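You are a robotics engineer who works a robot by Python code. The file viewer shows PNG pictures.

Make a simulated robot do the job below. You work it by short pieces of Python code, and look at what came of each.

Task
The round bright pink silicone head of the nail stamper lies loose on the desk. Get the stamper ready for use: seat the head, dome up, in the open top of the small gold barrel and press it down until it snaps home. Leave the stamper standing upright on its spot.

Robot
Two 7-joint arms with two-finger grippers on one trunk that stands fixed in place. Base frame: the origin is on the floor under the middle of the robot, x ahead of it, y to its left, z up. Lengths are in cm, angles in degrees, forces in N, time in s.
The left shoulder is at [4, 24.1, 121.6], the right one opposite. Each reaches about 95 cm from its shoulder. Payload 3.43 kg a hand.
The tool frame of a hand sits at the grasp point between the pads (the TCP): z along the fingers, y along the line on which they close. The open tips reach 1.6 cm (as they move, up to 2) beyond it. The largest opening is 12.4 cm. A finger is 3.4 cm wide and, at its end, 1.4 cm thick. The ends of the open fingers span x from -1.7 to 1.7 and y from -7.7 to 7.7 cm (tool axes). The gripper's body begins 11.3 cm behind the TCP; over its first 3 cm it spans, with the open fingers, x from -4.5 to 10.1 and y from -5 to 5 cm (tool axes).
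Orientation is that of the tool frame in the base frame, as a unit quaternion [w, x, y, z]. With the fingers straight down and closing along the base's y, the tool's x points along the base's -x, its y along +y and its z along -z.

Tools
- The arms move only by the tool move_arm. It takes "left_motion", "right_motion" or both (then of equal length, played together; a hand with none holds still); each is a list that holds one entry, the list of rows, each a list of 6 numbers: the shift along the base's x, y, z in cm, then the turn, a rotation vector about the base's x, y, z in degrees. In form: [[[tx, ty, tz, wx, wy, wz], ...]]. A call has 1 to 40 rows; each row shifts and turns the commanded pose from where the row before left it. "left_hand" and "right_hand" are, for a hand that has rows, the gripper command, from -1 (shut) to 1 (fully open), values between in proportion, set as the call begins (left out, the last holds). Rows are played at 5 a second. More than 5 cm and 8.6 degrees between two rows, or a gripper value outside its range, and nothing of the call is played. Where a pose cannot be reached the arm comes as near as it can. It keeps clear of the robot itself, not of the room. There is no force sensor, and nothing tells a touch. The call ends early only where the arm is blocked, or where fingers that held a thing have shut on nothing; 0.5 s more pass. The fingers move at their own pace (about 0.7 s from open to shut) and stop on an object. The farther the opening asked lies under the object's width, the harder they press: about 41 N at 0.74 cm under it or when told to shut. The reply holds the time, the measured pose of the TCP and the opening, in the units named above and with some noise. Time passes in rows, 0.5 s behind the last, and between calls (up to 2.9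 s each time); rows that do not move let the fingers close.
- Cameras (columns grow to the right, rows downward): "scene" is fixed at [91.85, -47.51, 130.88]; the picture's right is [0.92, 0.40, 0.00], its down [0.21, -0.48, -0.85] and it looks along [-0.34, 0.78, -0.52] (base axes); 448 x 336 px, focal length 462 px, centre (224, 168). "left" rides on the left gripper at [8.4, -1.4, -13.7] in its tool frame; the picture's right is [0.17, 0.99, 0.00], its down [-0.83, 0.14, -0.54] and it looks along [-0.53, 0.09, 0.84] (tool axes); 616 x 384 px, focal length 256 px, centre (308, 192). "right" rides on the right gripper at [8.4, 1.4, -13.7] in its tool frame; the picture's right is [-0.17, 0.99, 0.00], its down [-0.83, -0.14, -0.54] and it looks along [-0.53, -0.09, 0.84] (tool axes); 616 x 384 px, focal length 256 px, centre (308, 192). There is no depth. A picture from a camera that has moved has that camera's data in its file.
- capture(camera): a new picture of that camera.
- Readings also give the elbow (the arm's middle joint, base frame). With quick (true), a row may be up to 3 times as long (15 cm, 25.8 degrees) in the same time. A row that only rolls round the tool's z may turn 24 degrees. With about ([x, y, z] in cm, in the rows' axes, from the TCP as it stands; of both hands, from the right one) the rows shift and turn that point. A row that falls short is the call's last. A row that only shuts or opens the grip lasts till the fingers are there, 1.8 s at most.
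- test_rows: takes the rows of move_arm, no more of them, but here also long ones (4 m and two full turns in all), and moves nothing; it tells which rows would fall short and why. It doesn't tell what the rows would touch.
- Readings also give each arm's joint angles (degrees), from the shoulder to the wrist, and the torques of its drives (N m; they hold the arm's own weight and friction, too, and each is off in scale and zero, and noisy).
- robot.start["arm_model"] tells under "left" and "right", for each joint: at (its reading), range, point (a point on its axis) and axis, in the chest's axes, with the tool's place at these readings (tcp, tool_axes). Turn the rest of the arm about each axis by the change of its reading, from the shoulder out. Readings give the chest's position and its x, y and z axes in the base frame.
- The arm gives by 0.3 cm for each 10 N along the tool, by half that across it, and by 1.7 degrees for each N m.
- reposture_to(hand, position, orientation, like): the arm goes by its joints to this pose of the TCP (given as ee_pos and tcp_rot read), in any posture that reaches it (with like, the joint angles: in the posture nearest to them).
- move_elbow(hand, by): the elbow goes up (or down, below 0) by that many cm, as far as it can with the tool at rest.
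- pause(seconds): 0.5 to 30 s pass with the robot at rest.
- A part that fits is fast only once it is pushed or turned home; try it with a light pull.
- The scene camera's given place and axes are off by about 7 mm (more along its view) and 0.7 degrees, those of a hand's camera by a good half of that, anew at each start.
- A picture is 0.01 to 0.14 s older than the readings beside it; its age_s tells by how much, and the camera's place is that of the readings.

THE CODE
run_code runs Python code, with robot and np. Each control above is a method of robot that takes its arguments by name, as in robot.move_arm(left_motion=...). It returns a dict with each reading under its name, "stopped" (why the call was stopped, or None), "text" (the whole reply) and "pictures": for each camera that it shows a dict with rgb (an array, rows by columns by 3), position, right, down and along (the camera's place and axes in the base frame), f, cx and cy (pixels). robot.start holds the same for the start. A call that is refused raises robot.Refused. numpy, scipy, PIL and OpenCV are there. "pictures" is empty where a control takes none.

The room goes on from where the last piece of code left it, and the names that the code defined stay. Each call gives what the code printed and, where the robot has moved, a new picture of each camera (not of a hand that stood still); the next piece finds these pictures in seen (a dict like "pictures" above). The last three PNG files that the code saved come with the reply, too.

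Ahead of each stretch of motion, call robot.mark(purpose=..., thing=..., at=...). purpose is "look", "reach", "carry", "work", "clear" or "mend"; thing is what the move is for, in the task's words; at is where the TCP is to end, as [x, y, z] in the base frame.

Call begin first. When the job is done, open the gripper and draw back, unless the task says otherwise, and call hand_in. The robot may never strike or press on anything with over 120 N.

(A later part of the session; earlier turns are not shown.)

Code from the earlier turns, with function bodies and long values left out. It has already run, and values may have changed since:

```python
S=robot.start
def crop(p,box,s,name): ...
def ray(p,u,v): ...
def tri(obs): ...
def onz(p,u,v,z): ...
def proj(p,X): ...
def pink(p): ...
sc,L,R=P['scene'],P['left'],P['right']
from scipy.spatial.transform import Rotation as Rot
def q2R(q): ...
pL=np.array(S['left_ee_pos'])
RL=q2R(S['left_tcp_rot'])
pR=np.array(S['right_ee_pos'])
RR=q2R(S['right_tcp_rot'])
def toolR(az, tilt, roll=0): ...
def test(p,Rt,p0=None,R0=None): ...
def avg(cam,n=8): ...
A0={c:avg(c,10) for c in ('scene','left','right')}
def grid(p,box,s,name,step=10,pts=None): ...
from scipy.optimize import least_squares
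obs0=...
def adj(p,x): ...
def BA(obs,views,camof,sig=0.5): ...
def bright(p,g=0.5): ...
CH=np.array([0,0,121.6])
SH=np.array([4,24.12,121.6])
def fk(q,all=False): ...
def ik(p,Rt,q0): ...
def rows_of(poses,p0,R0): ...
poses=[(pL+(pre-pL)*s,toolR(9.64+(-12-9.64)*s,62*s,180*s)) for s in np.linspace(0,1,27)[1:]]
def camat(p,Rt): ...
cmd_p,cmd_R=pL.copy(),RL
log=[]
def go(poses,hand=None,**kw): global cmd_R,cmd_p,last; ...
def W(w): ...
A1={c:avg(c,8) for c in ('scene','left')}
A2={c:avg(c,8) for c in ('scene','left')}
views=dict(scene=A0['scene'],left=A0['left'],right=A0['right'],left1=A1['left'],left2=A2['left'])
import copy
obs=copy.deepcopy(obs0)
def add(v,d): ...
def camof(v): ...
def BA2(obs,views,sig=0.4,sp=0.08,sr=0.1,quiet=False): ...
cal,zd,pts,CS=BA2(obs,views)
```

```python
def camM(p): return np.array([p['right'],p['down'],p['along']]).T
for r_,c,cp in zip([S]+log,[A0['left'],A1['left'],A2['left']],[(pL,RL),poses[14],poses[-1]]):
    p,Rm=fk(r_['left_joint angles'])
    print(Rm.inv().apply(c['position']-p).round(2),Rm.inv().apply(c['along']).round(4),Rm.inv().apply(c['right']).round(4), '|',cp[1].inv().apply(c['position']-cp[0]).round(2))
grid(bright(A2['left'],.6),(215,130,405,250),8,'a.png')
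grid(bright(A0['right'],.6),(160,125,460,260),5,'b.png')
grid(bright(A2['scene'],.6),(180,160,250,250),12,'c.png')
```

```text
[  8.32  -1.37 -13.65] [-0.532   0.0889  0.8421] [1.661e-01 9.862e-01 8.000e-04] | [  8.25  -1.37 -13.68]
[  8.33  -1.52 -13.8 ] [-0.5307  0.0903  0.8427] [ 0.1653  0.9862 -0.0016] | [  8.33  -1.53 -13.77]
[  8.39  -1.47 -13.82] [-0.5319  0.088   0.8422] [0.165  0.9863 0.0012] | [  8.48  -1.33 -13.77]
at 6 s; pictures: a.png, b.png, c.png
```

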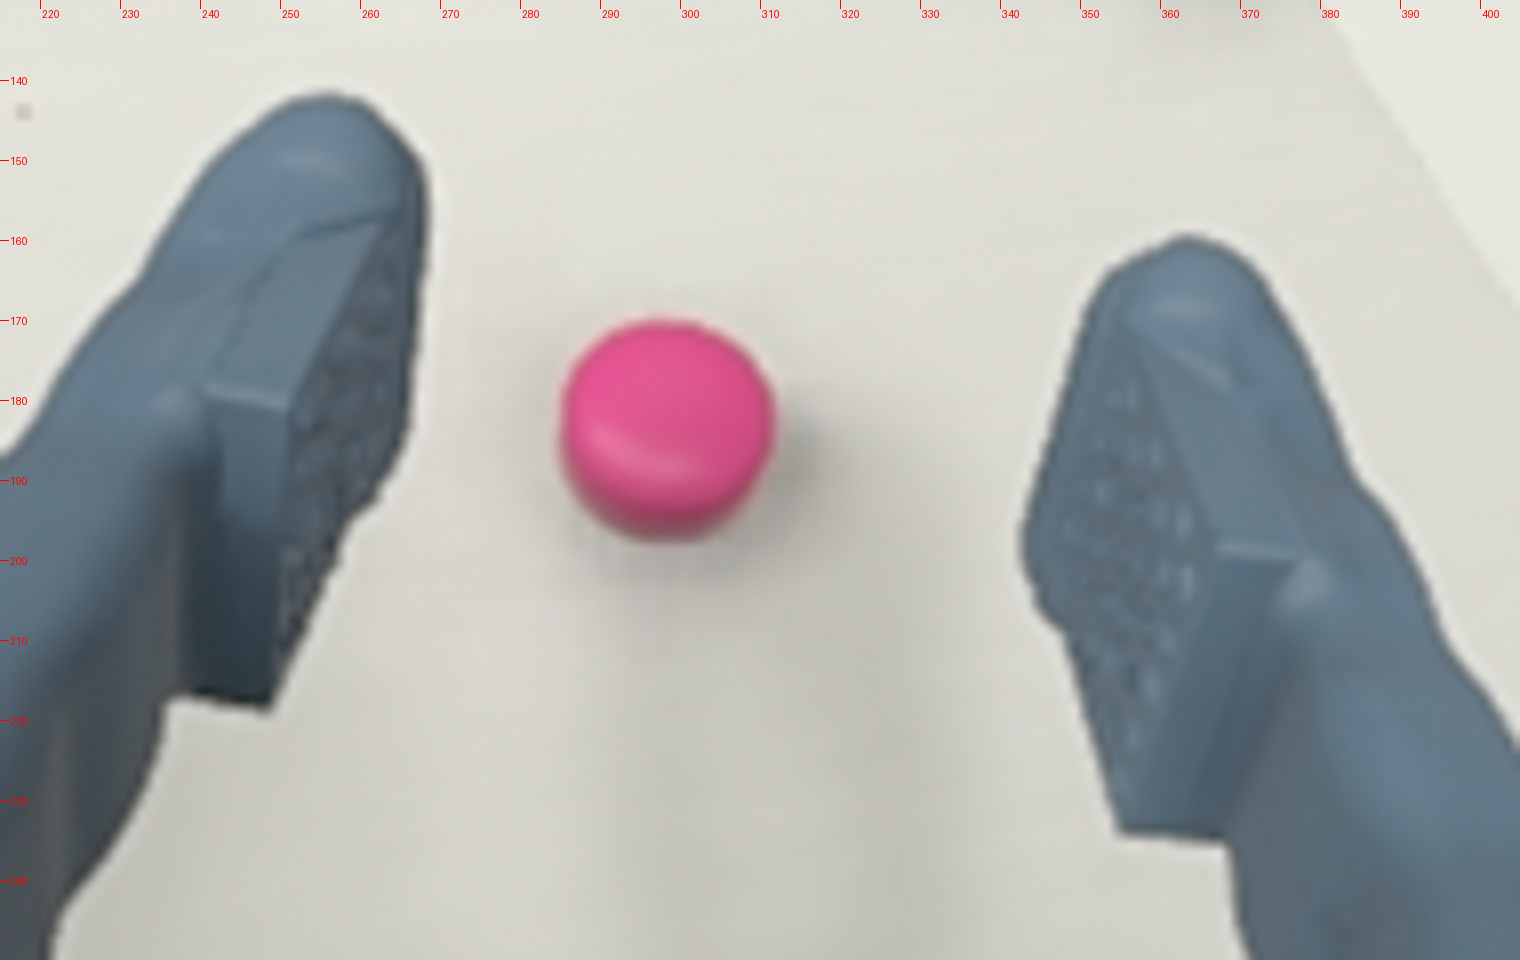

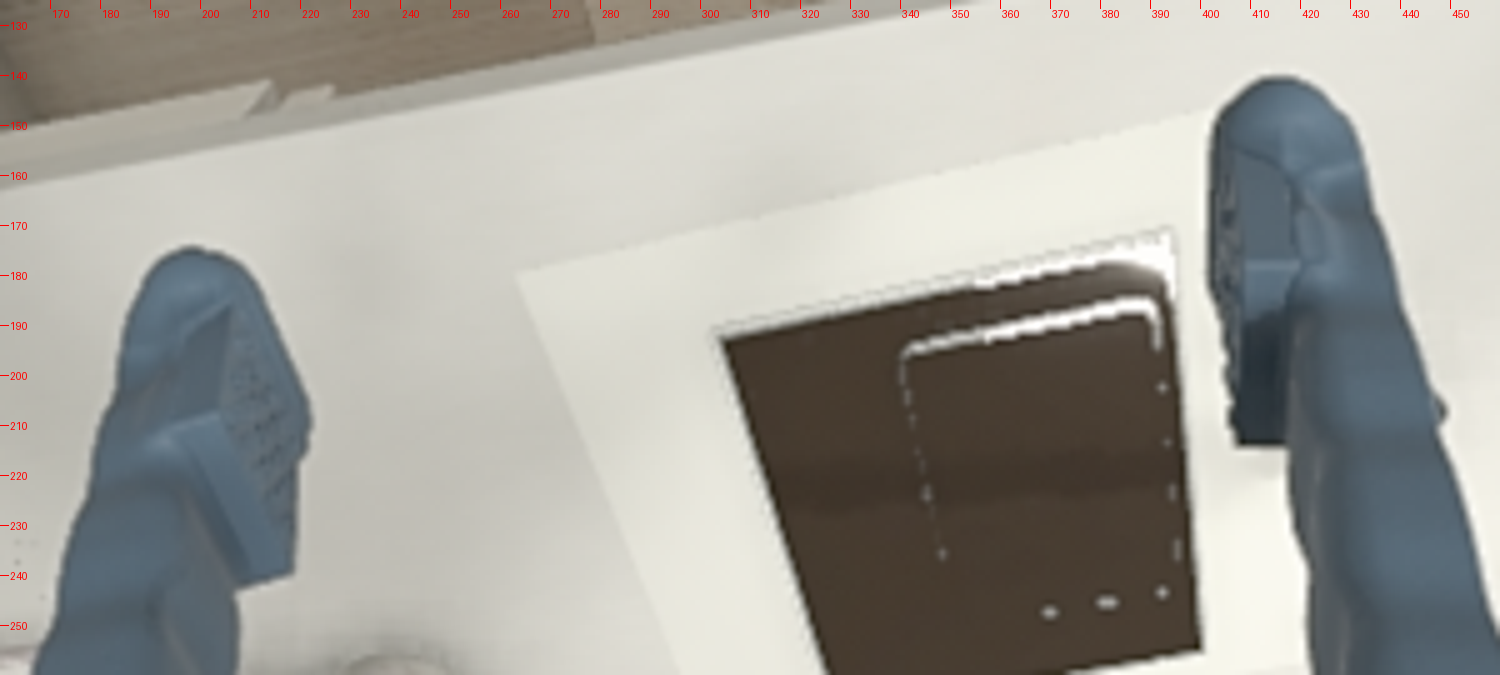

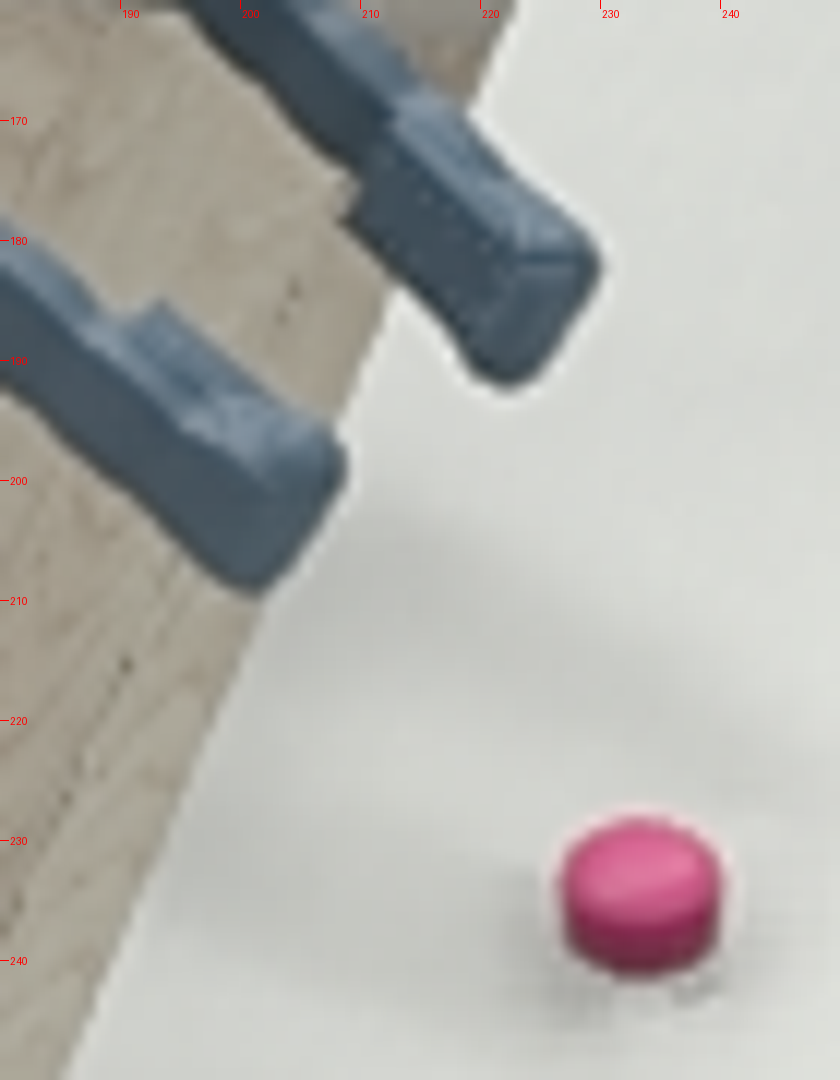

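```python
import cv2
from scipy import ndimage as nd
camP=np.array([8.37,-1.42,-13.73]);camR=Rot.from_matrix(np.array([[.1655,.9862,0],[-.8307,.1394,-.539],[-.5316,.0892,.8423]]).T)
def toolpose(r_,c,cp=None):
    p,Rm=fk(r_['left_joint angles']);Rc=Rot.from_matrix(camM(c))*camR.inv()
    Rs=[Rm,q2R(r_['left_tcp_rot']),Rc];ps=[p,np.array(r_['left_ee_pos']),c['position']-Rc.apply(camP)]
    if cp is not None: Rs.append(cp[1]);ps.append(cp[0])
    return np.mean(ps,0),Rot.concatenate(Rs).mean()
def camfrom(tp,base):
    q=dict(base);q['position']=tp[0]+tp[1].apply(camP);q['right'],q['down'],q['along']=(tp[1]*camR).as_matrix().T;return q
TP=[toolpose(S,A0['left']),toolpose(log[0],A1['left'],poses[14]),toolpose(log[1],A2['left'],poses[-1])]
AS=[A0,A1,A2]
def fib(n=600):
    i=np.arange(n)+.5;z=1-2*i/n;a=i*2.399963;return np.c_[np.sqrt(1-z*z)*np.cos(a),np.sqrt(1-z*z)*np.sin(a),z]
SP=fib();th=np.linspace(0,2*np.pi,72,endpoint=False);CI=np.c_[np.cos(th),np.sin(th),0*th]
def capsule(r,h,y,z): return np.r_[SP*r+[h,y,z],SP*r+[-h,y,z]]
def headm(r,hs,hd): return np.r_[CI*r,SP[SP[:,2]>0]*[r,r,hd]+[0,0,hs],CI*r+[0,0,hs]]
def barm(r,h): return np.r_[CI*r,CI*r+[0,0,h]]
def boundary(p,kind,mp,pad=5,up=8):
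    lo=np.maximum(np.floor(mp.min(0)-pad-2).astype(int),0);hi=np.ceil(mp.max(0)+pad+2).astype(int)
    a=p['rgbf'][lo[1]:hi[1],lo[0]:hi[0]].astype(np.float32);a=cv2.resize(a,None,fx=up,fy=up,interpolation=cv2.INTER_CUBIC)
    hull=np.zeros(a.shape[:2],np.uint8);cv2.fillConvexPoly(hull,cv2.convexHull(((mp-lo)*up).astype(np.int32)),1)
    dist=nd.distance_transform_edt(1-hull)/up
    f=a[...,{'finger':0,'head':1,'bar':2}[kind]]
    fg=np.median(f[hull>0]);bg=np.percentile(f[(dist>pad-2)&(dist<pad+1)],70 if kind=='finger' else 40)
    m=(f<(fg+bg)/2+(15 if kind=='bar' else 0))&(dist<pad);m=nd.binary_opening(m,iterations=4)
    v,u=np.nonzero(m&~nd.binary_erosion(m));return np.c_[u+.5,v+.5]/up+lo
def dirs(a): return np.c_[np.cos(a),np.sin(a)]
def fing_obs(cam,img,tp,pars):
    mp=proj(cam,tp[0]+tp[1].apply(capsule(*pars)));b=boundary(img,'finger',mp,pad=5)
    c=np.array([0,pars[2],pars[3]]);e=proj(cam,tp[0]+tp[1].apply([c,c+[0,0,.5]]));e=e[1]-e[0]
    D=dirs(np.arctan2(e[1],e[0])+np.radians(np.arange(-60,61,20)));return D,(b@D.T).max(0)
FO=[]
for i in range(3):
    for cn in('scene','left'):
        if cn=='left' and i==1: continue
        cam=adj(A0['scene'],cal[0]) if cn=='scene' else adj(camfrom(TP[i],L),cal[1])
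        for sg in(1,-1):
            FO.append((cn,i,sg)+fing_obs(cam,AS[i][cn],TP[i],(.7,1,sg*(7 if i==0 else 3.2),.9 if i==0 else 1.3)))
TPR=(np.mean([pR,np.array(S['arm_model']['right']['tcp'])+CH],0),RR)
for cn in('scene','right'):
    for sg in(1,-1): FO.append((cn,'R',sg)+fing_obs(CS[cn],A0[cn],TPR,(.7,1,sg*7,.9)))
D12=dirs(np.radians(np.arange(0,360,30)));OO=[]
for v in views:
    mp=proj(CS[v],headm(1.27,1,.5)+[*pts['head'][:2],zd]);OO.append((v,'head',(boundary(views[v],'head',mp,3)@D12.T).max(0)))
    if v not in('right','scene'):
        mp=proj(CS[v],barm(1.5,2.7)+[*pts['rim'][:2],zd]);OO.append((v,'bar',(boundary(views[v],'bar',mp,2.5)@D12.T).max(0)))
names=[n for n in obs if n not in('head','rim')]
def unpack(x):
    e=x[:18].reshape(3,6);t=x[18:42].reshape(4,6)
    T={k:(b[0]+t[j,:3],Rot.from_rotvec(np.radians(t[j,3:]))*b[1]) for j,(k,b) in enumerate(zip([0,1,2,'R'],TP+[TPR]))}
    cs=dict(scene=adj(A0['scene'],e[0]),right=adj(A0['right'],e[2]))
    for i,v in enumerate(['left','left1','left2']): cs[v]=adj(camfrom(T[i],L),e[1])
    return e,t,T,cs,x[42],x[43:49],x[49:54],x[54:58],x[58:].reshape(-1,3)
def res(x,show=False):
    e,t,T,cs,z,f,h,b,X=unpack(x);r=[]
    for i,n in enumerate(names):
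        for c,uv in obs[n].items(): r+=list((proj(cs[c],X[i])-uv)/(.4*(2 if n[0] in 'np' else 1)))
        if n[0]=='d': r.append((X[i,2]-z)/0.03)
    for c,uv in obs['rim'].items(): r+=list((proj(cs[c],[b[0],b[1],z+b[3]])-uv)/.4)
    for cn,i,sg,D,s in FO:
        cam=cs[cn] if cn!='left' else cs[['left','left1','left2'][i]];o=2 if i in(0,'R') else 4
        d=(proj(cam,T[i][0]+T[i][1].apply(capsule(f[0],f[1],sg*f[o],f[o+1])))@D.T).max(0)-s;r+=list(d/.7)
        if show: print(cn,i,sg,d.round(1))
    for v,k,s in OO:
        M=headm(*h[2:])+[h[0],h[1],z] if k=='head' else barm(*b[2:])+[b[0],b[1],z]
        d=(proj(cs[v],M)@D12.T).max(0)-s;r+=list(d/.6)
        if show: print(v,k,d.round(1))
    r+=list(e[0]/[.45,.45,1,.45,.45,.45])+list((e[1:]/[.27,.27,.6,.27,.27,.27]).ravel())+list((t/([.05]*3+[.08]*3)).ravel())
    r+=[(f[2]+f[0]-7.7)/.06,(f[3]+f[0]-1.6)/.06,(f[5]+f[0]-2)/.06]
    return np.array(r)
x0=np.r_[cal.ravel(),np.zeros(24),zd,.7,1,7,.9,3.2,1.3,pts['head'][:2],1.27,1,.5,pts['rim'][:2],1.5,2.7,np.array([pts[n] for n in names]).ravel()]
sol=least_squares(res,x0,loss='soft_l1',f_scale=2,max_nfev=25);res(sol.x,True)
e,t,T,cs,z,f,h,b,X=unpack(sol.x);sd=np.sqrt(np.diag(np.linalg.inv(sol.jac.T@sol.jac)))
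print(e.round(2),t.round(2),'desk',z,'finger',f.round(2),'head',h.round(2),'bar',b.round(2),sd[42:58].round(2),sep='\n')
print(np.linalg.norm(np.array([b[0],b[1],z+b[3]])-SH), X[names.index('cap')])
```

```text
scene 0 1 [-0.1  0.3  0.4 -3.5 -4.7 -4.5 -4.1]
scene 0 -1 [-0.2 -0.   0.3  0.7  0.7  0.6  0.7]
left 0 1 [-0.1 -0.4  0.1  0.5  0.7  0.4 -1.3]
left 0 -1 [ 0.1 -0.5 -0.4  0.4 -0.2 -0.4  0.2]
scene 1 1 [-0.1 -0.1  0.  -0.5 -0.4 -0.2 -0. ]
scene 1 -1 [-0.   0.1  0.2  0.2  0.4  0.4  0.2]
scene 2 1 [ 0.1  0.1  0.1  0.3 -0.2 -0.5 -0.3]
scene 2 -1 [-0.  -0.1 -0.   0.1  0.2  0.2  0.3]
left 2 1 [-0.5 -0.   0.3  0.2 -0.1  0.2  0.4]
left 2 -1 [ 0.2 -0.1 -0.4 -0.4  0.3  0.1  0. ]
scene R 1 [-0.1  0.   0.2 -0.  -0.1  0.1  0.4]
scene R -1 [ 0.2  0.1 -0.  -0.  -0.2 -0.1 -0. ]
right R 1 [ 0.2 -0.   0.1  0.4 -0.3 -0.1  0.1]
right R -1 [-0.1 -0.3  0.2  0.3  0.1 -0.3  0.1]
scene head [-0.1 -0.   0.   0.   0.2  0.  -0.1 -0.1 -0.1 -0.2 -0.1  0. ]
left head [ 0.1  0.  -0.3  0.   0.   0.1  0.2  0.1 -0.   0.4  0.2 -0.3]
left bar [-0.2 -0.4  0.2 -0.  -0.1  0.4  0.9 -0.1 -1.5  0.5 -0.1  0.1]
right head [ 0.  -0.1 -0.   0.  -0.2 -0.1 -0.   0.1  0.3  0.2 -0.2 -0.2]
left1 head [ 0.3  0.1  0.1  0.1 -0.1  0.2  0.   0.3  0.1  0.3  0.1  0. ]
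left1 bar [-0.  -0.   0.1  0.7 -1.7  0.2  0.2  0.2  0.3  0.2  0.5  0.3]
left2 head [-0.2 -0.1 -0.5  0.  -0.   0.3  0.1 -0.3 -0.2  0.1  0.   0. ]
left2 bar [ 0.  -2.  -1.7  0.  -0.1 -0.3  0.3  0.3  0.   0.1  0.1  0.5]
[[-0.25  0.17 -0.11  0.61  0.12  0.71]
 [ 0.18  0.07  1.14  0.41 -0.46 -0.42]
 [-0.04 -0.13 -0.32 -0.25  0.21  0.32]]
[[-0.01 -0.02 -0.02 -0.05 -0.01  0.03]
 [ 0.02  0.03  0.01  0.02  0.    0.01]
 [-0.01 -0.01 -0.01  0.04 -0.01  0.  ]
 [ 0.01  0.01  0.03  0.01  0.   -0.01]]
desk
75.0501779836124
finger
[0.77 1.01 6.99 0.84 3.29 1.22]
head
[66.28 15.32  1.27  0.97  0.56]
bar
[89.57 11.25  1.49  2.65]
[0.06 0.03 0.04 0.03 0.05 0.02 0.05 0.05 0.04 0.02 0.14 0.42 0.09 0.06
 0.03 0.05]
97.03126812953468 [80.05265853  6.99801603 83.03074638]
at 6 s; pictures: none, as the robot has not moved
```

```python
CAL=e.copy();ZD=z;HEAD=np.array([h[0],h[1],z]);BAR=np.array([b[0],b[1],z]);RIM=z+b[3];SC=cs['scene'];CAP=X[names.index('cap')]
camL=adj(camfrom((np.zeros(3),Rot.identity()),L),CAL[1])
def onx(u,v,x):
    o,d=ray(camL,u,v);return o+d*(x-o[0])/d[0]
a=A2['left']['rgbf']
for v in (200,230,260,290,310,330,345,360,370):
    m=(a[v,:300,2]>a[v,:300,0]+8);u=np.nonzero(m)[0]
    if len(u): print(v,u.min(),onx(u.min(),v,1.1).round(2),onx(u.min(),v,.9).round(2))
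SPH=np.array([-1.01,0,1.1])
d=np.array([88.5,11.4,78.7])-SH;d/=np.linalg.norm(d)
for azz,tl in((-8.55,65.6),(-11.5,65.6),(-11.5,63)):
  Rt=toolR(azz,tl,180)
  for r_ in (95.6,95.7,95.8,95.9,96.0,96.1,96.2,96.4):
    print(azz,tl,r_,test(SH+d*r_-Rt.apply(SPH),Rt,cmd_p,cmd_R)[:100])
grid(A2['left'],(292,12,332,58),20,'a.png',5)
grid(A2['scene'],(340,260,376,298),24,'b.png',5)
```

```text
200 205 [ 1.1  -4.46 -3.98] [ 0.9  -4.56 -3.72]
230 183 [ 1.1  -4.56 -5.91] [ 0.9  -4.67 -5.7 ]
260 160 [ 1.1  -4.67 -7.32] [ 0.9  -4.77 -7.16]
290 138 [ 1.1  -4.72 -8.4 ] [ 0.9  -4.83 -8.27]
310 116 [ 1.1  -4.91 -9.01] [ 0.9  -5.03 -8.9 ]
330 93 [ 1.1  -5.1  -9.54] [ 0.9  -5.22 -9.44]
345 76 [ 1.1  -5.22 -9.89] [ 0.9  -5.34 -9.8 ]
360 62 [  1.1   -5.27 -10.19] [  0.9   -5.39 -10.11]
370 59 [  1.1   -5.19 -10.37] [  0.9   -5.31 -10.3 ]
-8.55 65.6 95.6 every row is in reach
-8.55 65.6 95.7 every row is in reach
-8.55 65.6 95.8 every row is in reach
-8.55 65.6 95.9 every row is in reach
-8.55 65.6 96.0 every row is in reach
-8.55 65.6 96.1 every row is in reach
-8.55 65.6 96.2 left hand would fall short: row 1 (row 1: the arm is stretched; short by 0.4 cm and 0.0 degrees; no 
-8.55 65.6 96.4 left hand would fall short: row 1 (row 1: the arm is stretched; short by 0.6 cm and 0.0 degrees; no 
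-11.5 65.6 95.6 every row is in reach
-11.5 65.6 95.7 every row is in reach
-11.5 65.6 95.8 every row is in reach
-11.5 65.6 95.9 every row is in reach
-11.5 65.6 96.0 every row is in reach
-11.5 65.6 96.1 left hand would fall short: row 1 (row 1: the arm is stretched; short by 0.3 cm and 0.0 degrees; no 
-11.5 65.6 96.2 left hand would fall short: row 1 (row 1: the arm is stretched; short by 0.5 cm and 0.0 degrees; no 
-11.5 65.6 96.4 left hand would fall short: row 1 (row 1: the arm is stretched; short by 0.6 cm and 0.0 degrees; no 
-11.5 63 95.6 every row is in reach
-11.5 63 95.7 every row is in reach
-11.5 63 95.8 every row is in reach
-11.5 63 95.9 every row is in reach
-11.5 63 96.0 every row is in reach
-11.5 63 96.1 left hand would fall short: row 1 (row 1: the arm is stretched; short by 0.3 cm and 0.0 degrees; no 
-11.5 63 96.2 left hand would fall short: row 1 (row 1: the arm is stretched; short by 0.4 cm and 0.0 degrees; no 
-11.5 63 96.4 left hand would fall short: row 1 (row 1: the arm is stretched; short by 0.6 cm and 0.0 degrees; no
at 6 s; pictures: scene, a.png, b.png
```

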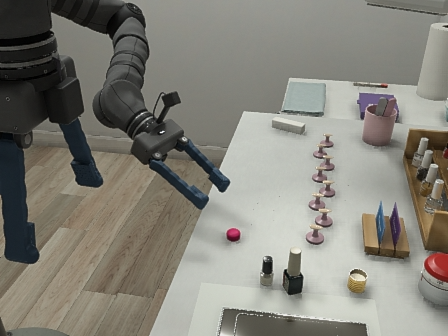

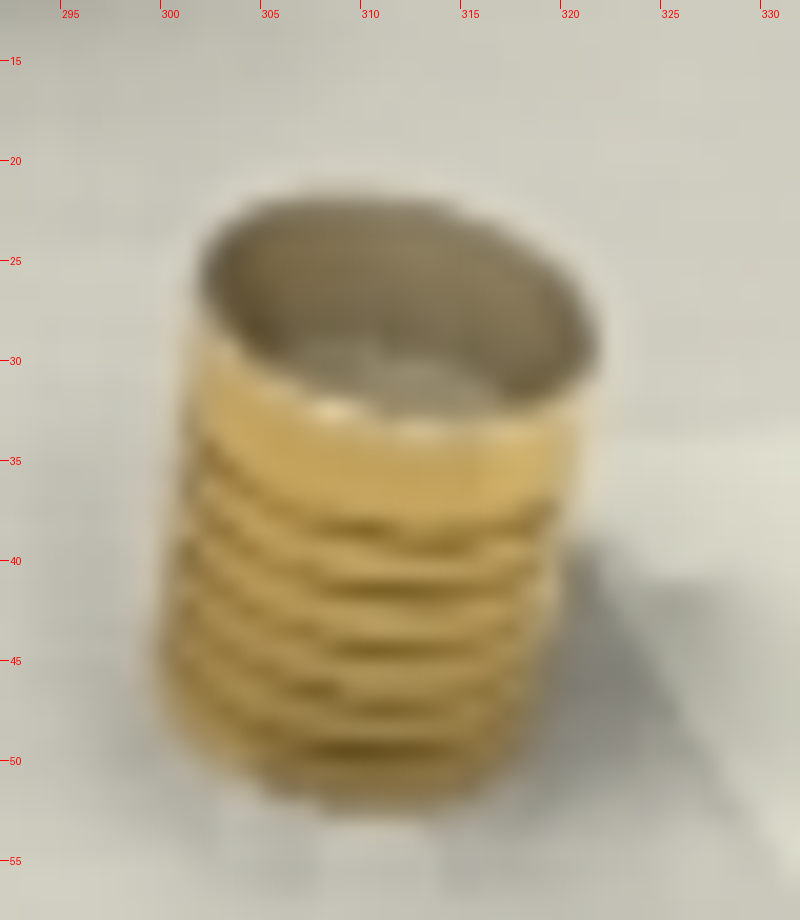

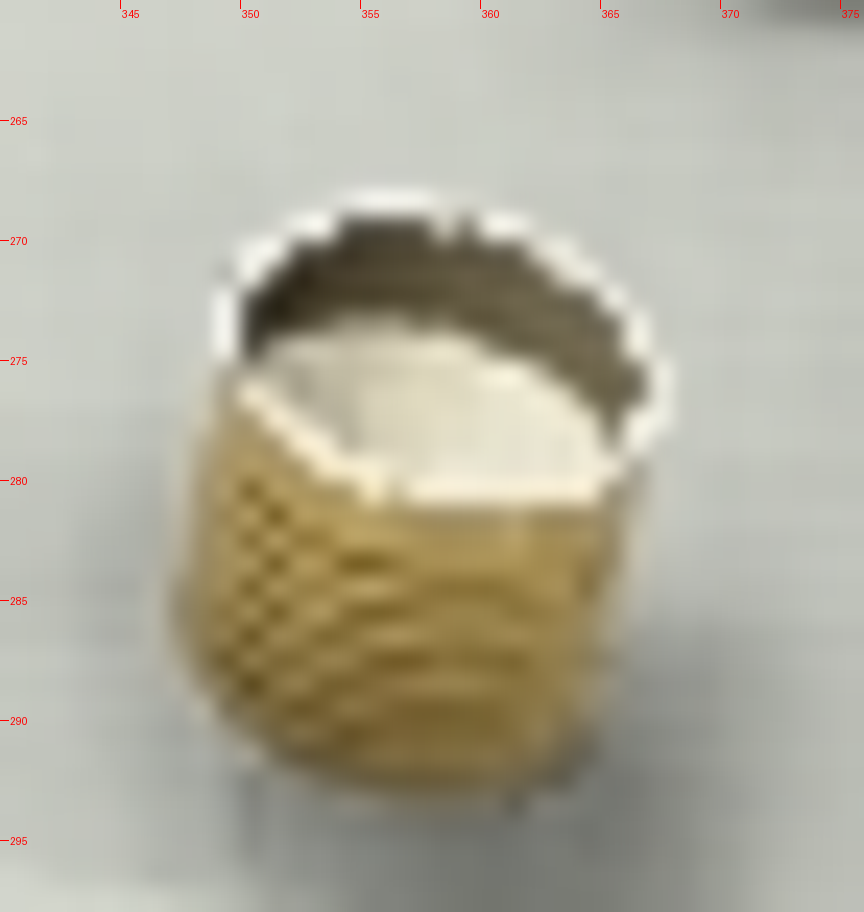

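```python
SPH=np.array([-1.01,0,1.07])
def hd(az): return np.array([np.cos(np.radians(az)),np.sin(np.radians(az)),0])
UP=np.array([0,0,1.])
def ease(n): s=np.linspace(0,1,n+1)[1:];return s*s*(3-2*s)
Rg=toolR(-13,50,180);pg=HEAD-0.85*hd(-13)+1.03*UP-Rg.apply(SPH);print(pg)
robot.mark(purpose='reach',thing='pink silicone head',at=[float(v) for v in pg])
p0=cmd_p.copy()
r=go([(p0+(pg-p0)*s,toolR(-12-s,62-12*s,180)) for s in ease(8)],hand=W(3.6))
def look(n=6):
    A={c:avg(c,n) for c in('scene','left')};tp=toolpose(last,A['left'])
    print('tool',tp[0].round(2),'err',(tp[0]-cmd_p).round(2),(tp[1]*cmd_R.inv()).as_rotvec(degrees=True).round(2),'fk',fk(last['left_joint angles'])[0].round(2),'sph radial',np.linalg.norm(tp[0]+tp[1].apply(SPH)-SH).round(2))
    return A,tp,adj(camfrom(tp,A['left']),CAL[1])
def outline(cam,M):
    mp=proj(cam,M).astype(np.float32);return cv2.convexHull(mp)[:,0]
HM=headm(1.27,.97,.56)
def fpar(w): y=w/2+.78;return (.77,1.01,y,-10.4+np.sqrt(11.63**2-(3.77-y)**2))
def fouts(cam,tp,w):
    a=fpar(w);return np.concatenate([outline(cam,tp[0]+tp[1].apply(capsule(a[0],a[1],sg*a[2],a[3])))[::2] for sg in(1,-1)])
A3,tp3,c3=look()
mp=proj(c3,HM+HEAD);print(((mp@D12.T).max(0)-(boundary(A3['left'],'head',mp,3)@D12.T).max(0)).round(1))
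grid(bright(A3['left'],.7),(230,130,390,260),8,'a.png',pts=np.r_[outline(c3,HM+HEAD)[::2],fouts(c3,tp3,3.6)])
grid(bright(A3['scene'],.7),(200,200,260,255),16,'b.png',pts=np.r_[outline(SC,HM+HEAD)[::2],fouts(SC,tp3,3.6)])
```

```text
[65.28916813 15.54941671 77.54166561]
time: 8.3
left_ee_pos: [65.27, 15.45, 77.55]
left_tcp_rot: [0.046, 0.9, -0.099, 0.422]
left_gripper_width: 3.59
left_joint angles: [52.6, 39.9, -84.6, 95.5, 24.3, -54.4, -93.5]
left_joint torques: [18.9, 2.0, 9.8, 2.5, -0.47, -0.03, 0.06]
left_elbow: [28.09, 45.23, 103.56]
left joints allow a turn about the tool's z of: [130.0, -240.0]
stopped None err [-0.02 -0.1   0.01] [-0.01 -0.24  0.47]
tool [65.29 15.52 77.5 ] err [ 0.   -0.02 -0.04] [-0.08 -0.21  0.42] fk [65.27 15.53 77.45] sph radial 76.99
[-1.  -1.6  1.1  1.8  1.3  0.2 -0.7 -0.7 -0.4 -0.1 -0.4 -0.5]
at 8 s; pictures: scene, left, a.png, b.png
```

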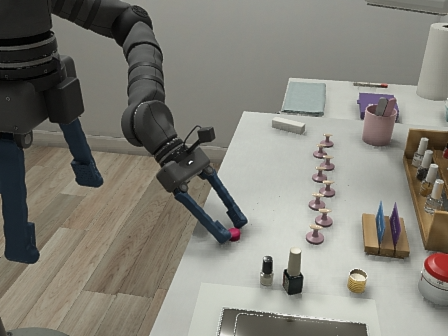

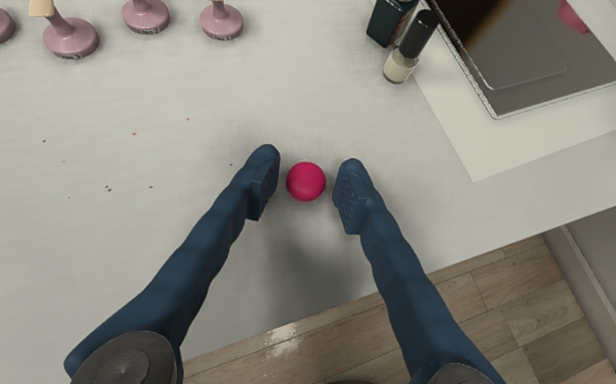

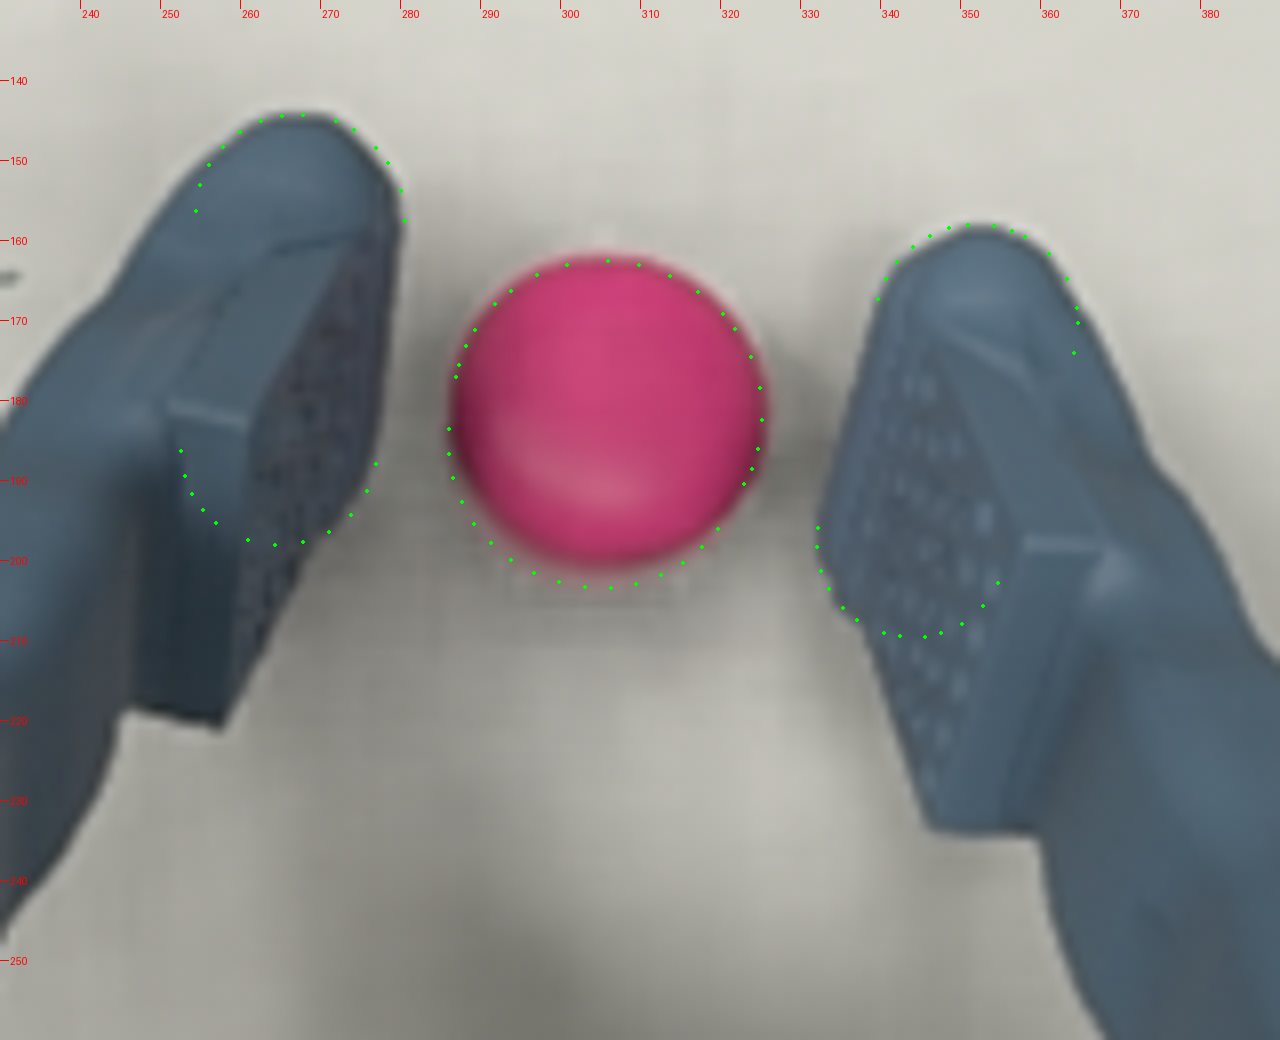

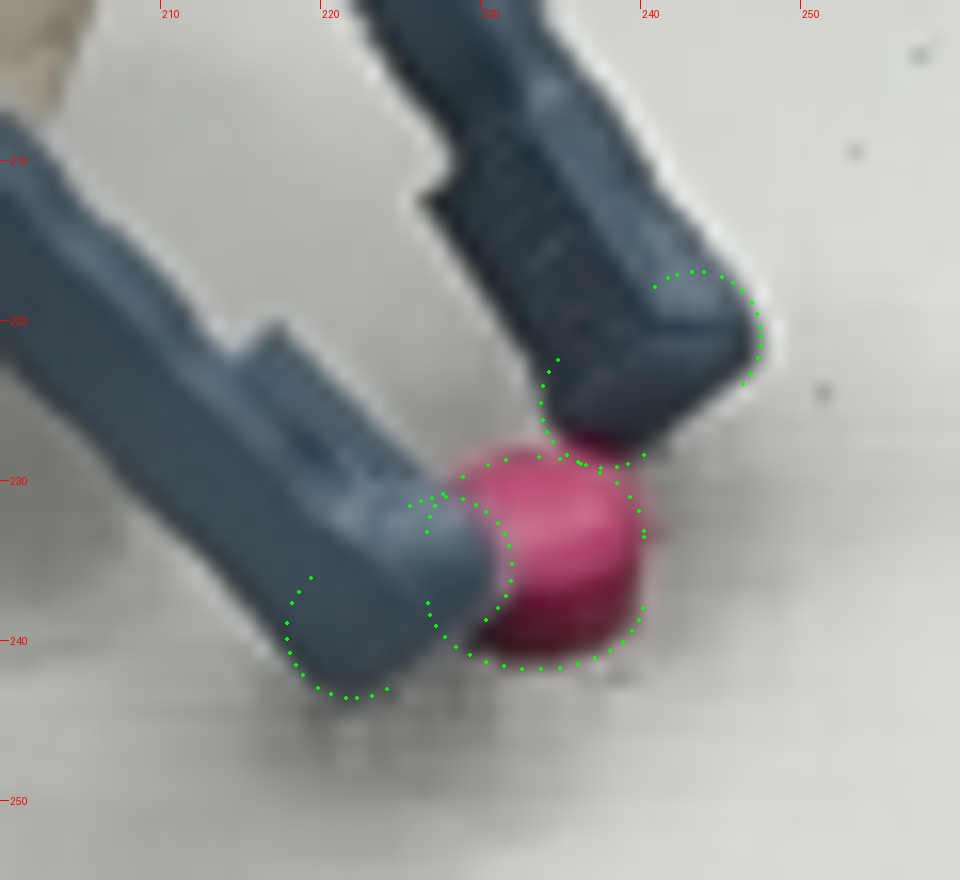

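```python
g=onz(c3,306,181.3,76.0);s3=tp3[0]+tp3[1].apply(SPH)
print(g,s3,(g-s3)@hd(-12.6),(g-s3)@hd(77.4),np.linalg.norm(onz(c3,326,181.3,76.0)-onz(c3,286,181.3,76.0)))
for n in('dA','dB','dB2','dC','dD','dE','dpaper'):
    uv=proj(c3,X[names.index(n)]);u,v=uv.round().astype(int)
    w=A3['left']['rgbf'][v-3:v+3,u-3:u+3,1];w=np.clip(np.median(w)-w-5,0,None)**2
    print(n,uv.round(1),(np.array(nd.center_of_mass(w))[::-1]+[u-2.5,v-2.5]-uv).round(1))
```

```text
[66.26006574 15.32811135 76.        ] [65.46297323 15.4857637  76.04367301] 0.812286743320867 0.02002477129726728 2.633395736419902
dA [230.6 164.9] [ 0.5 -0.1]
dB [108.9 190.4] [ 0.4 -0.6]
dB2 [105.9 187.4] [ 1.  -0.3]
dC [133.8 134.1] [ 0.5 -0.1]
dD [150.3 187.5] [ 0.7 -0.3]
dE [187.2 119.3] [ 0.7 -0.2]
scipy/ndimage/_measurements.py:1550: RuntimeWarning: invalid value encountered in scalar divide
  results = [sum_labels(input * grids[dir].astype(float), labels, index) / normalizer
dpaper [473.9 182.7] [nan nan]
at 8 s; pictures: none, as the robot has not moved
```

```python
r=go([(cmd_p,cmd_R)],hand=W(1.85))
A4,tp4,c4=look()
w=last['left_gripper_width']
grid(bright(A4['left'],.7),(230,130,390,260),8,'a.png',pts=np.r_[outline(c4,HM+HEAD)[::2],fouts(c4,tp4,w)])
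grid(bright(A4['scene'],.7),(200,200,260,255),16,'b.png',pts=np.r_[outline(SC,HM+HEAD)[::2],fouts(SC,tp4,w)])
```

```text
time: 9.8
left_ee_pos: [65.28, 15.43, 77.55]
left_tcp_rot: [0.049, 0.9, -0.102, 0.422]
left_gripper_width: 2.33
left_joint angles: [52.8, 40.1, -84.8, 95.5, 24.3, -53.6, -94.1]
left_joint torques: [18.76, 2.5, 9.94, 2.76, -0.49, -0.13, 0.06]
left_elbow: [28.23, 45.19, 103.36]
left joints allow a turn about the tool's z of: [130.0, -240.0]
stopped None err [-0.01 -0.12  0.01] [-0.18 -0.22  0.01]
tool [65.28 15.5  77.54] err [-0.   -0.05 -0.  ] [-0.17 -0.23 -0.11] fk [65.28 15.5  77.5 ] sph radial 76.97
at 10 s; pictures: scene, left, a.png, b.png
```

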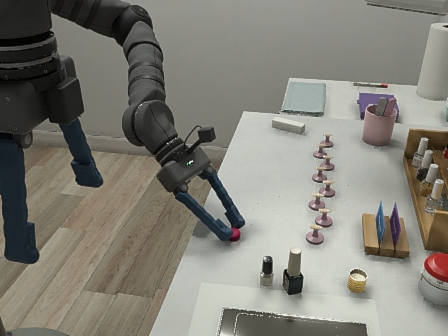

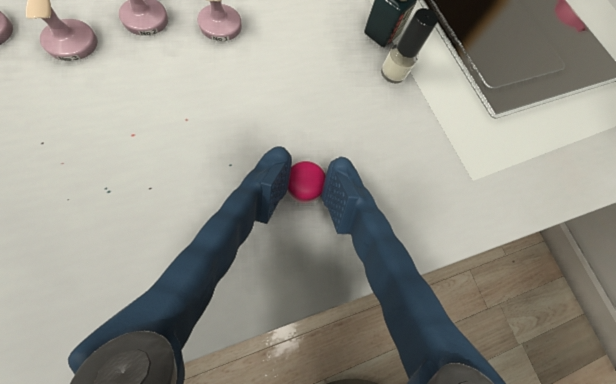

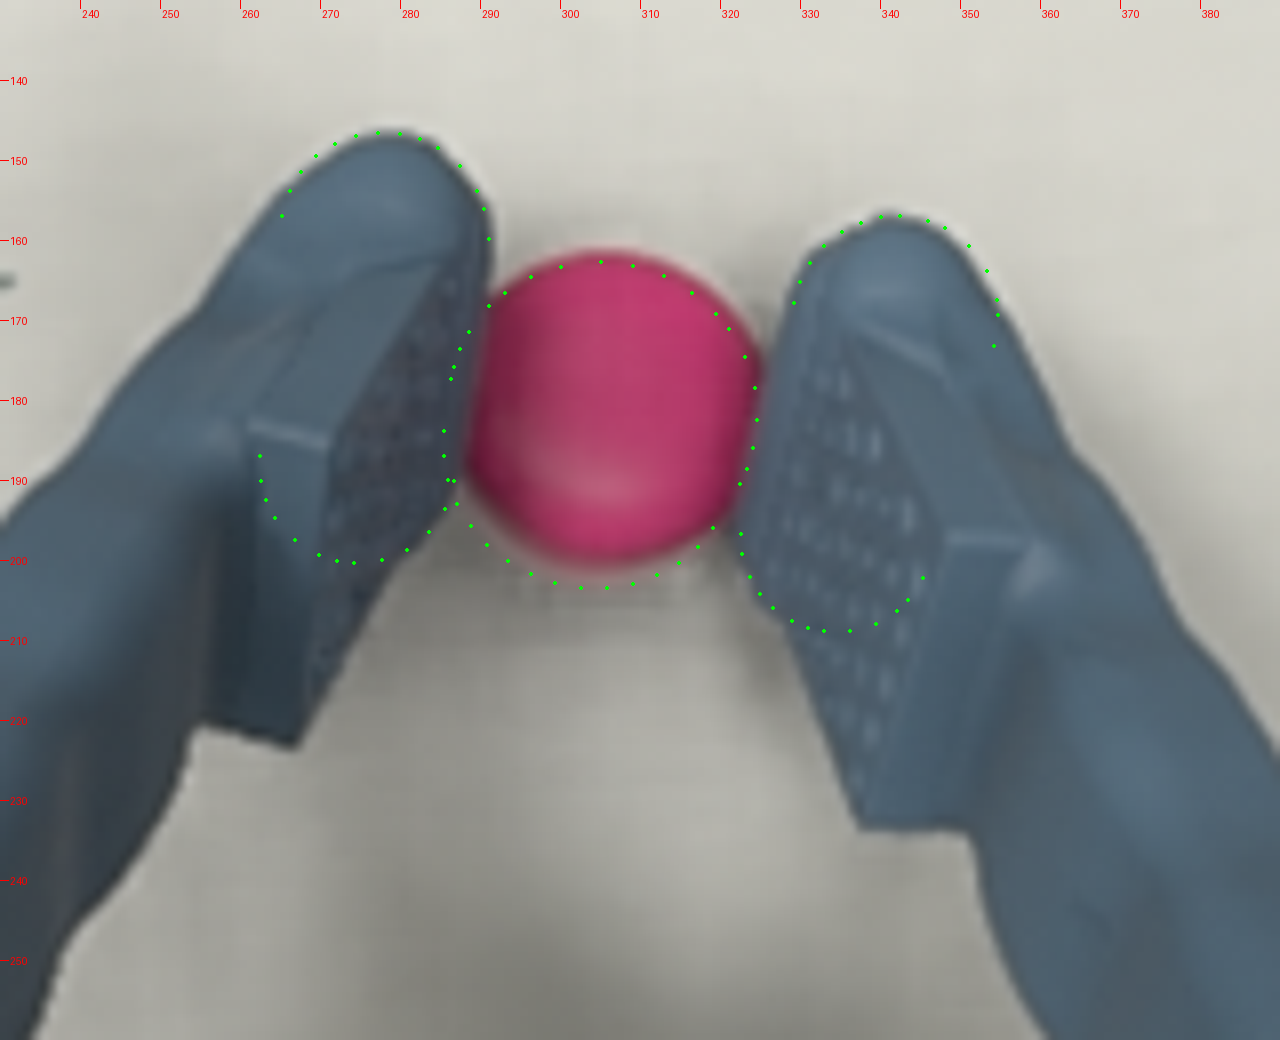

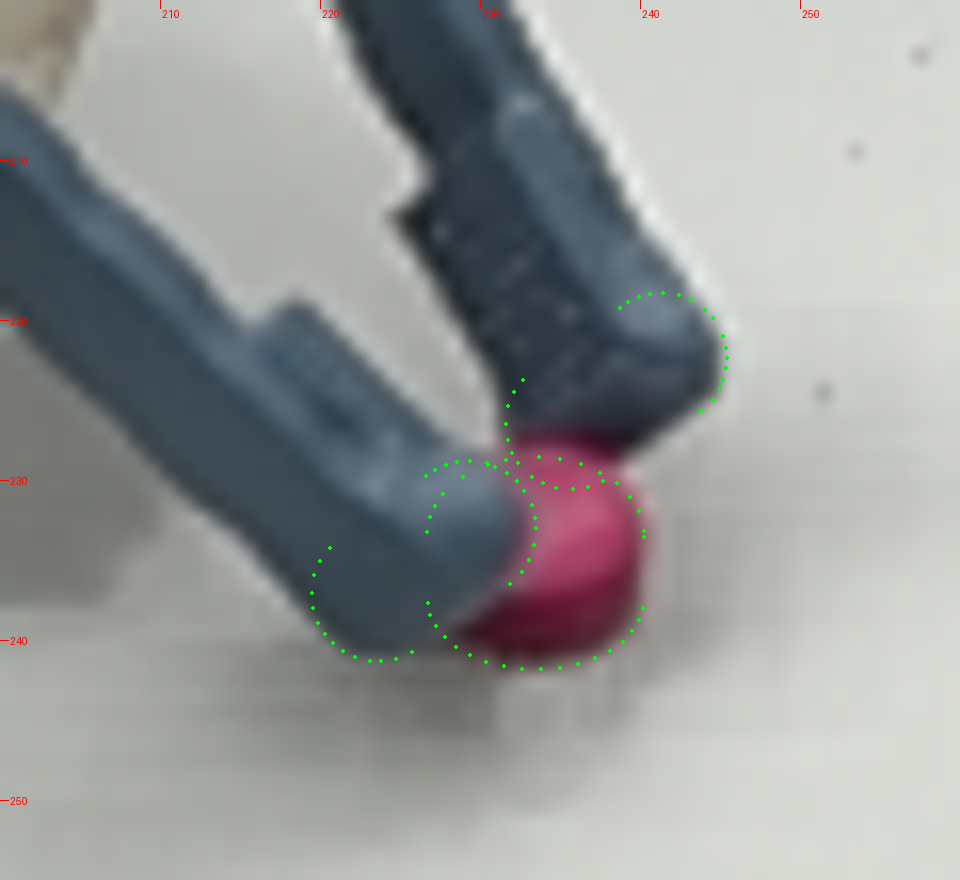

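```python
def headsup(p):
    mp=np.array([306,181.3])+CI[:,:2]*20
    a=p['rgbf'][150:215,275:340];m=cv2.resize((a[...,0]-a[...,1]).astype(np.float32),None,fx=8,fy=8,interpolation=cv2.INTER_CUBIC)>50
    v,u=np.nonzero(m);return np.array([u.mean()/8+275,v.mean()/8+150,v.min()/8+150,v.max()/8+150]).round(2)
print(headsup(A4['left']),headsup(avg('left',4)))
HT=(tp4[1].inv().apply(np.array([66.27,15.31,ZD])-tp4[0]),tp4[1].inv())   # head in the tool frame
Rb=toolR(-13,66,180);AZB=-8.55
s0=cmd_p+cmd_R.apply(SPH);s1=BAR-3.6*hd(AZB);s1[2]=80.2
ps=[]
for s in ease(16):
    q=(1-s)**3*s0+3*s*(1-s)**2*(s0+[1,0,5])+3*s*s*(1-s)*(s1+[-6,1,1.2])+s**3*s1
    Rt=toolR(-13,50+16*s,180);ps.append((q-Rt.apply(SPH),Rt))
rw=rows_of(ps,cmd_p,cmd_R);print(max(np.linalg.norm(x[:3]) for x in rw),np.linalg.norm(s1-SH))
tx=robot.test_rows(left_motion=[rw])['text'];print(tx)
if tx.startswith('every'):
    robot.mark(purpose='carry',thing='pink silicone head',at=[87.9,11.5,79.8])
    r=go(ps)
    A5,tp5,c5=look();print(headsup(A5['left']))
    def show(A,tp,c,sb=(325,240,385,300),lb=(240,110,380,240),held=True):
        w=last['left_gripper_width'];rim=np.r_[CI[::2]*1.355+[BAR[0],BAR[1],RIM],CI[::3]*1.5+BAR]
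        Hh=tp[0]+tp[1].apply(HT[0]+HT[1].apply(HM))
        for cam,k,bx,s_,nm in((c,'left',lb,9,'a.png'),(SC,'scene',sb,16,'b.png')):
            pp=np.r_[fouts(cam,tp,w),proj(cam,rim)]
            if held: pp=np.r_[pp,outline(cam,Hh)[::2]]
            grid(bright(A[k],.8),bx,s_,nm,pts=pp)
    show(A5,tp5,c5)
```

```text
[306.73 180.78 161.25 201.  ] [306.72 180.81 161.12 201.12]
2.4511058212771917 92.69154006644949
every row is in reach
time: 13.5
left_ee_pos: [85.48, 11.75, 81.5]
left_tcp_rot: [0.063, 0.834, -0.095, 0.54]
left_gripper_width: 2.33
left_joint angles: [59.7, 14.2, -79.7, 43.4, 1.7, -19.2, -97.9]
left_joint torques: [25.23, -1.45, 7.71, 1.33, -0.27, 0.05, 0.12]
left_elbow: [35.56, 30.13, 103.72]
left joints allow a turn about the tool's z of: [150.0, -240.0]
stopped None err [ 0.02 -0.16 -0.06] [-0.11  0.17 -0.09]
tool [85.54 11.82 81.53] err [ 0.09 -0.09 -0.03] [-0.14  0.15 -0.12] fk [85.55 11.83 81.59] sph radial 92.79
[306.47 180.9  160.88 201.25]
at 13 s; pictures: scene, left, a.png, b.png
```

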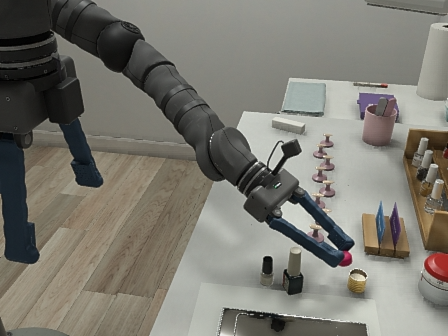

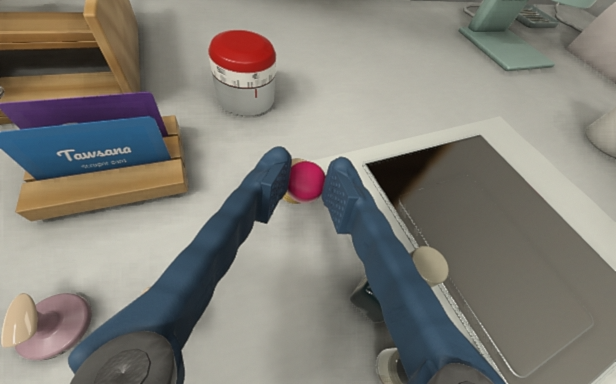

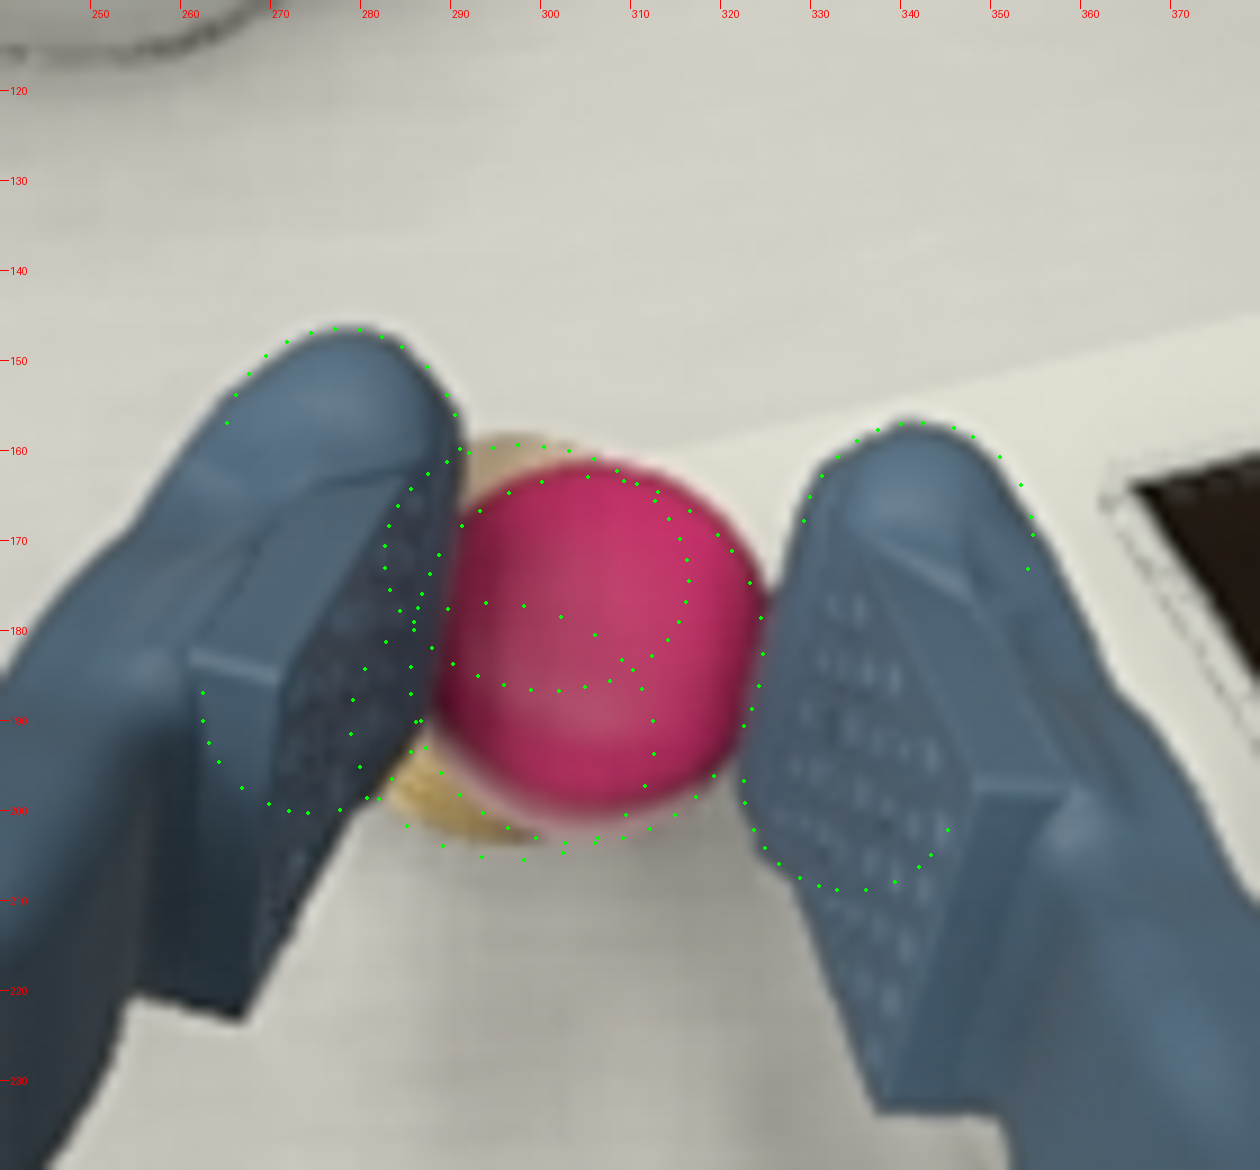

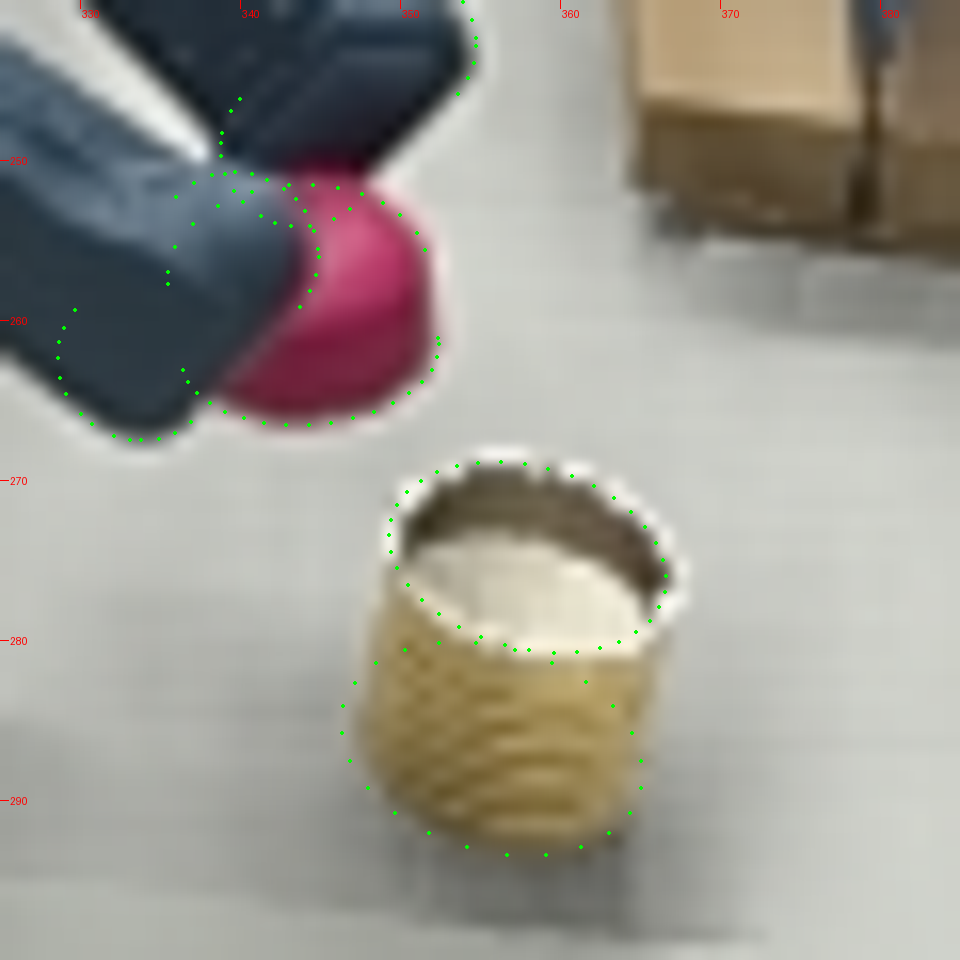

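```python
pp=[proj(c5,X[names.index(n)]) for n in('platef','cap','dpfr','n1','card')];print(np.round(pp,1))
grid(A5['left'],(340,100,520,300),6,'a.png',pts=pp)
grid(A5['left'],(270,145,335,215),16,'b.png',5)
grid(bright(A5['scene'],.8),(235,170,375,305),8,'c.png')
```

```text
[[364.8 164.1]
 [431.1 264.6]
 [501.1 116.6]
 [147.3 312.4]
 [-12.9 134.6]]
at 13 s; pictures: a.png, b.png, c.png
```

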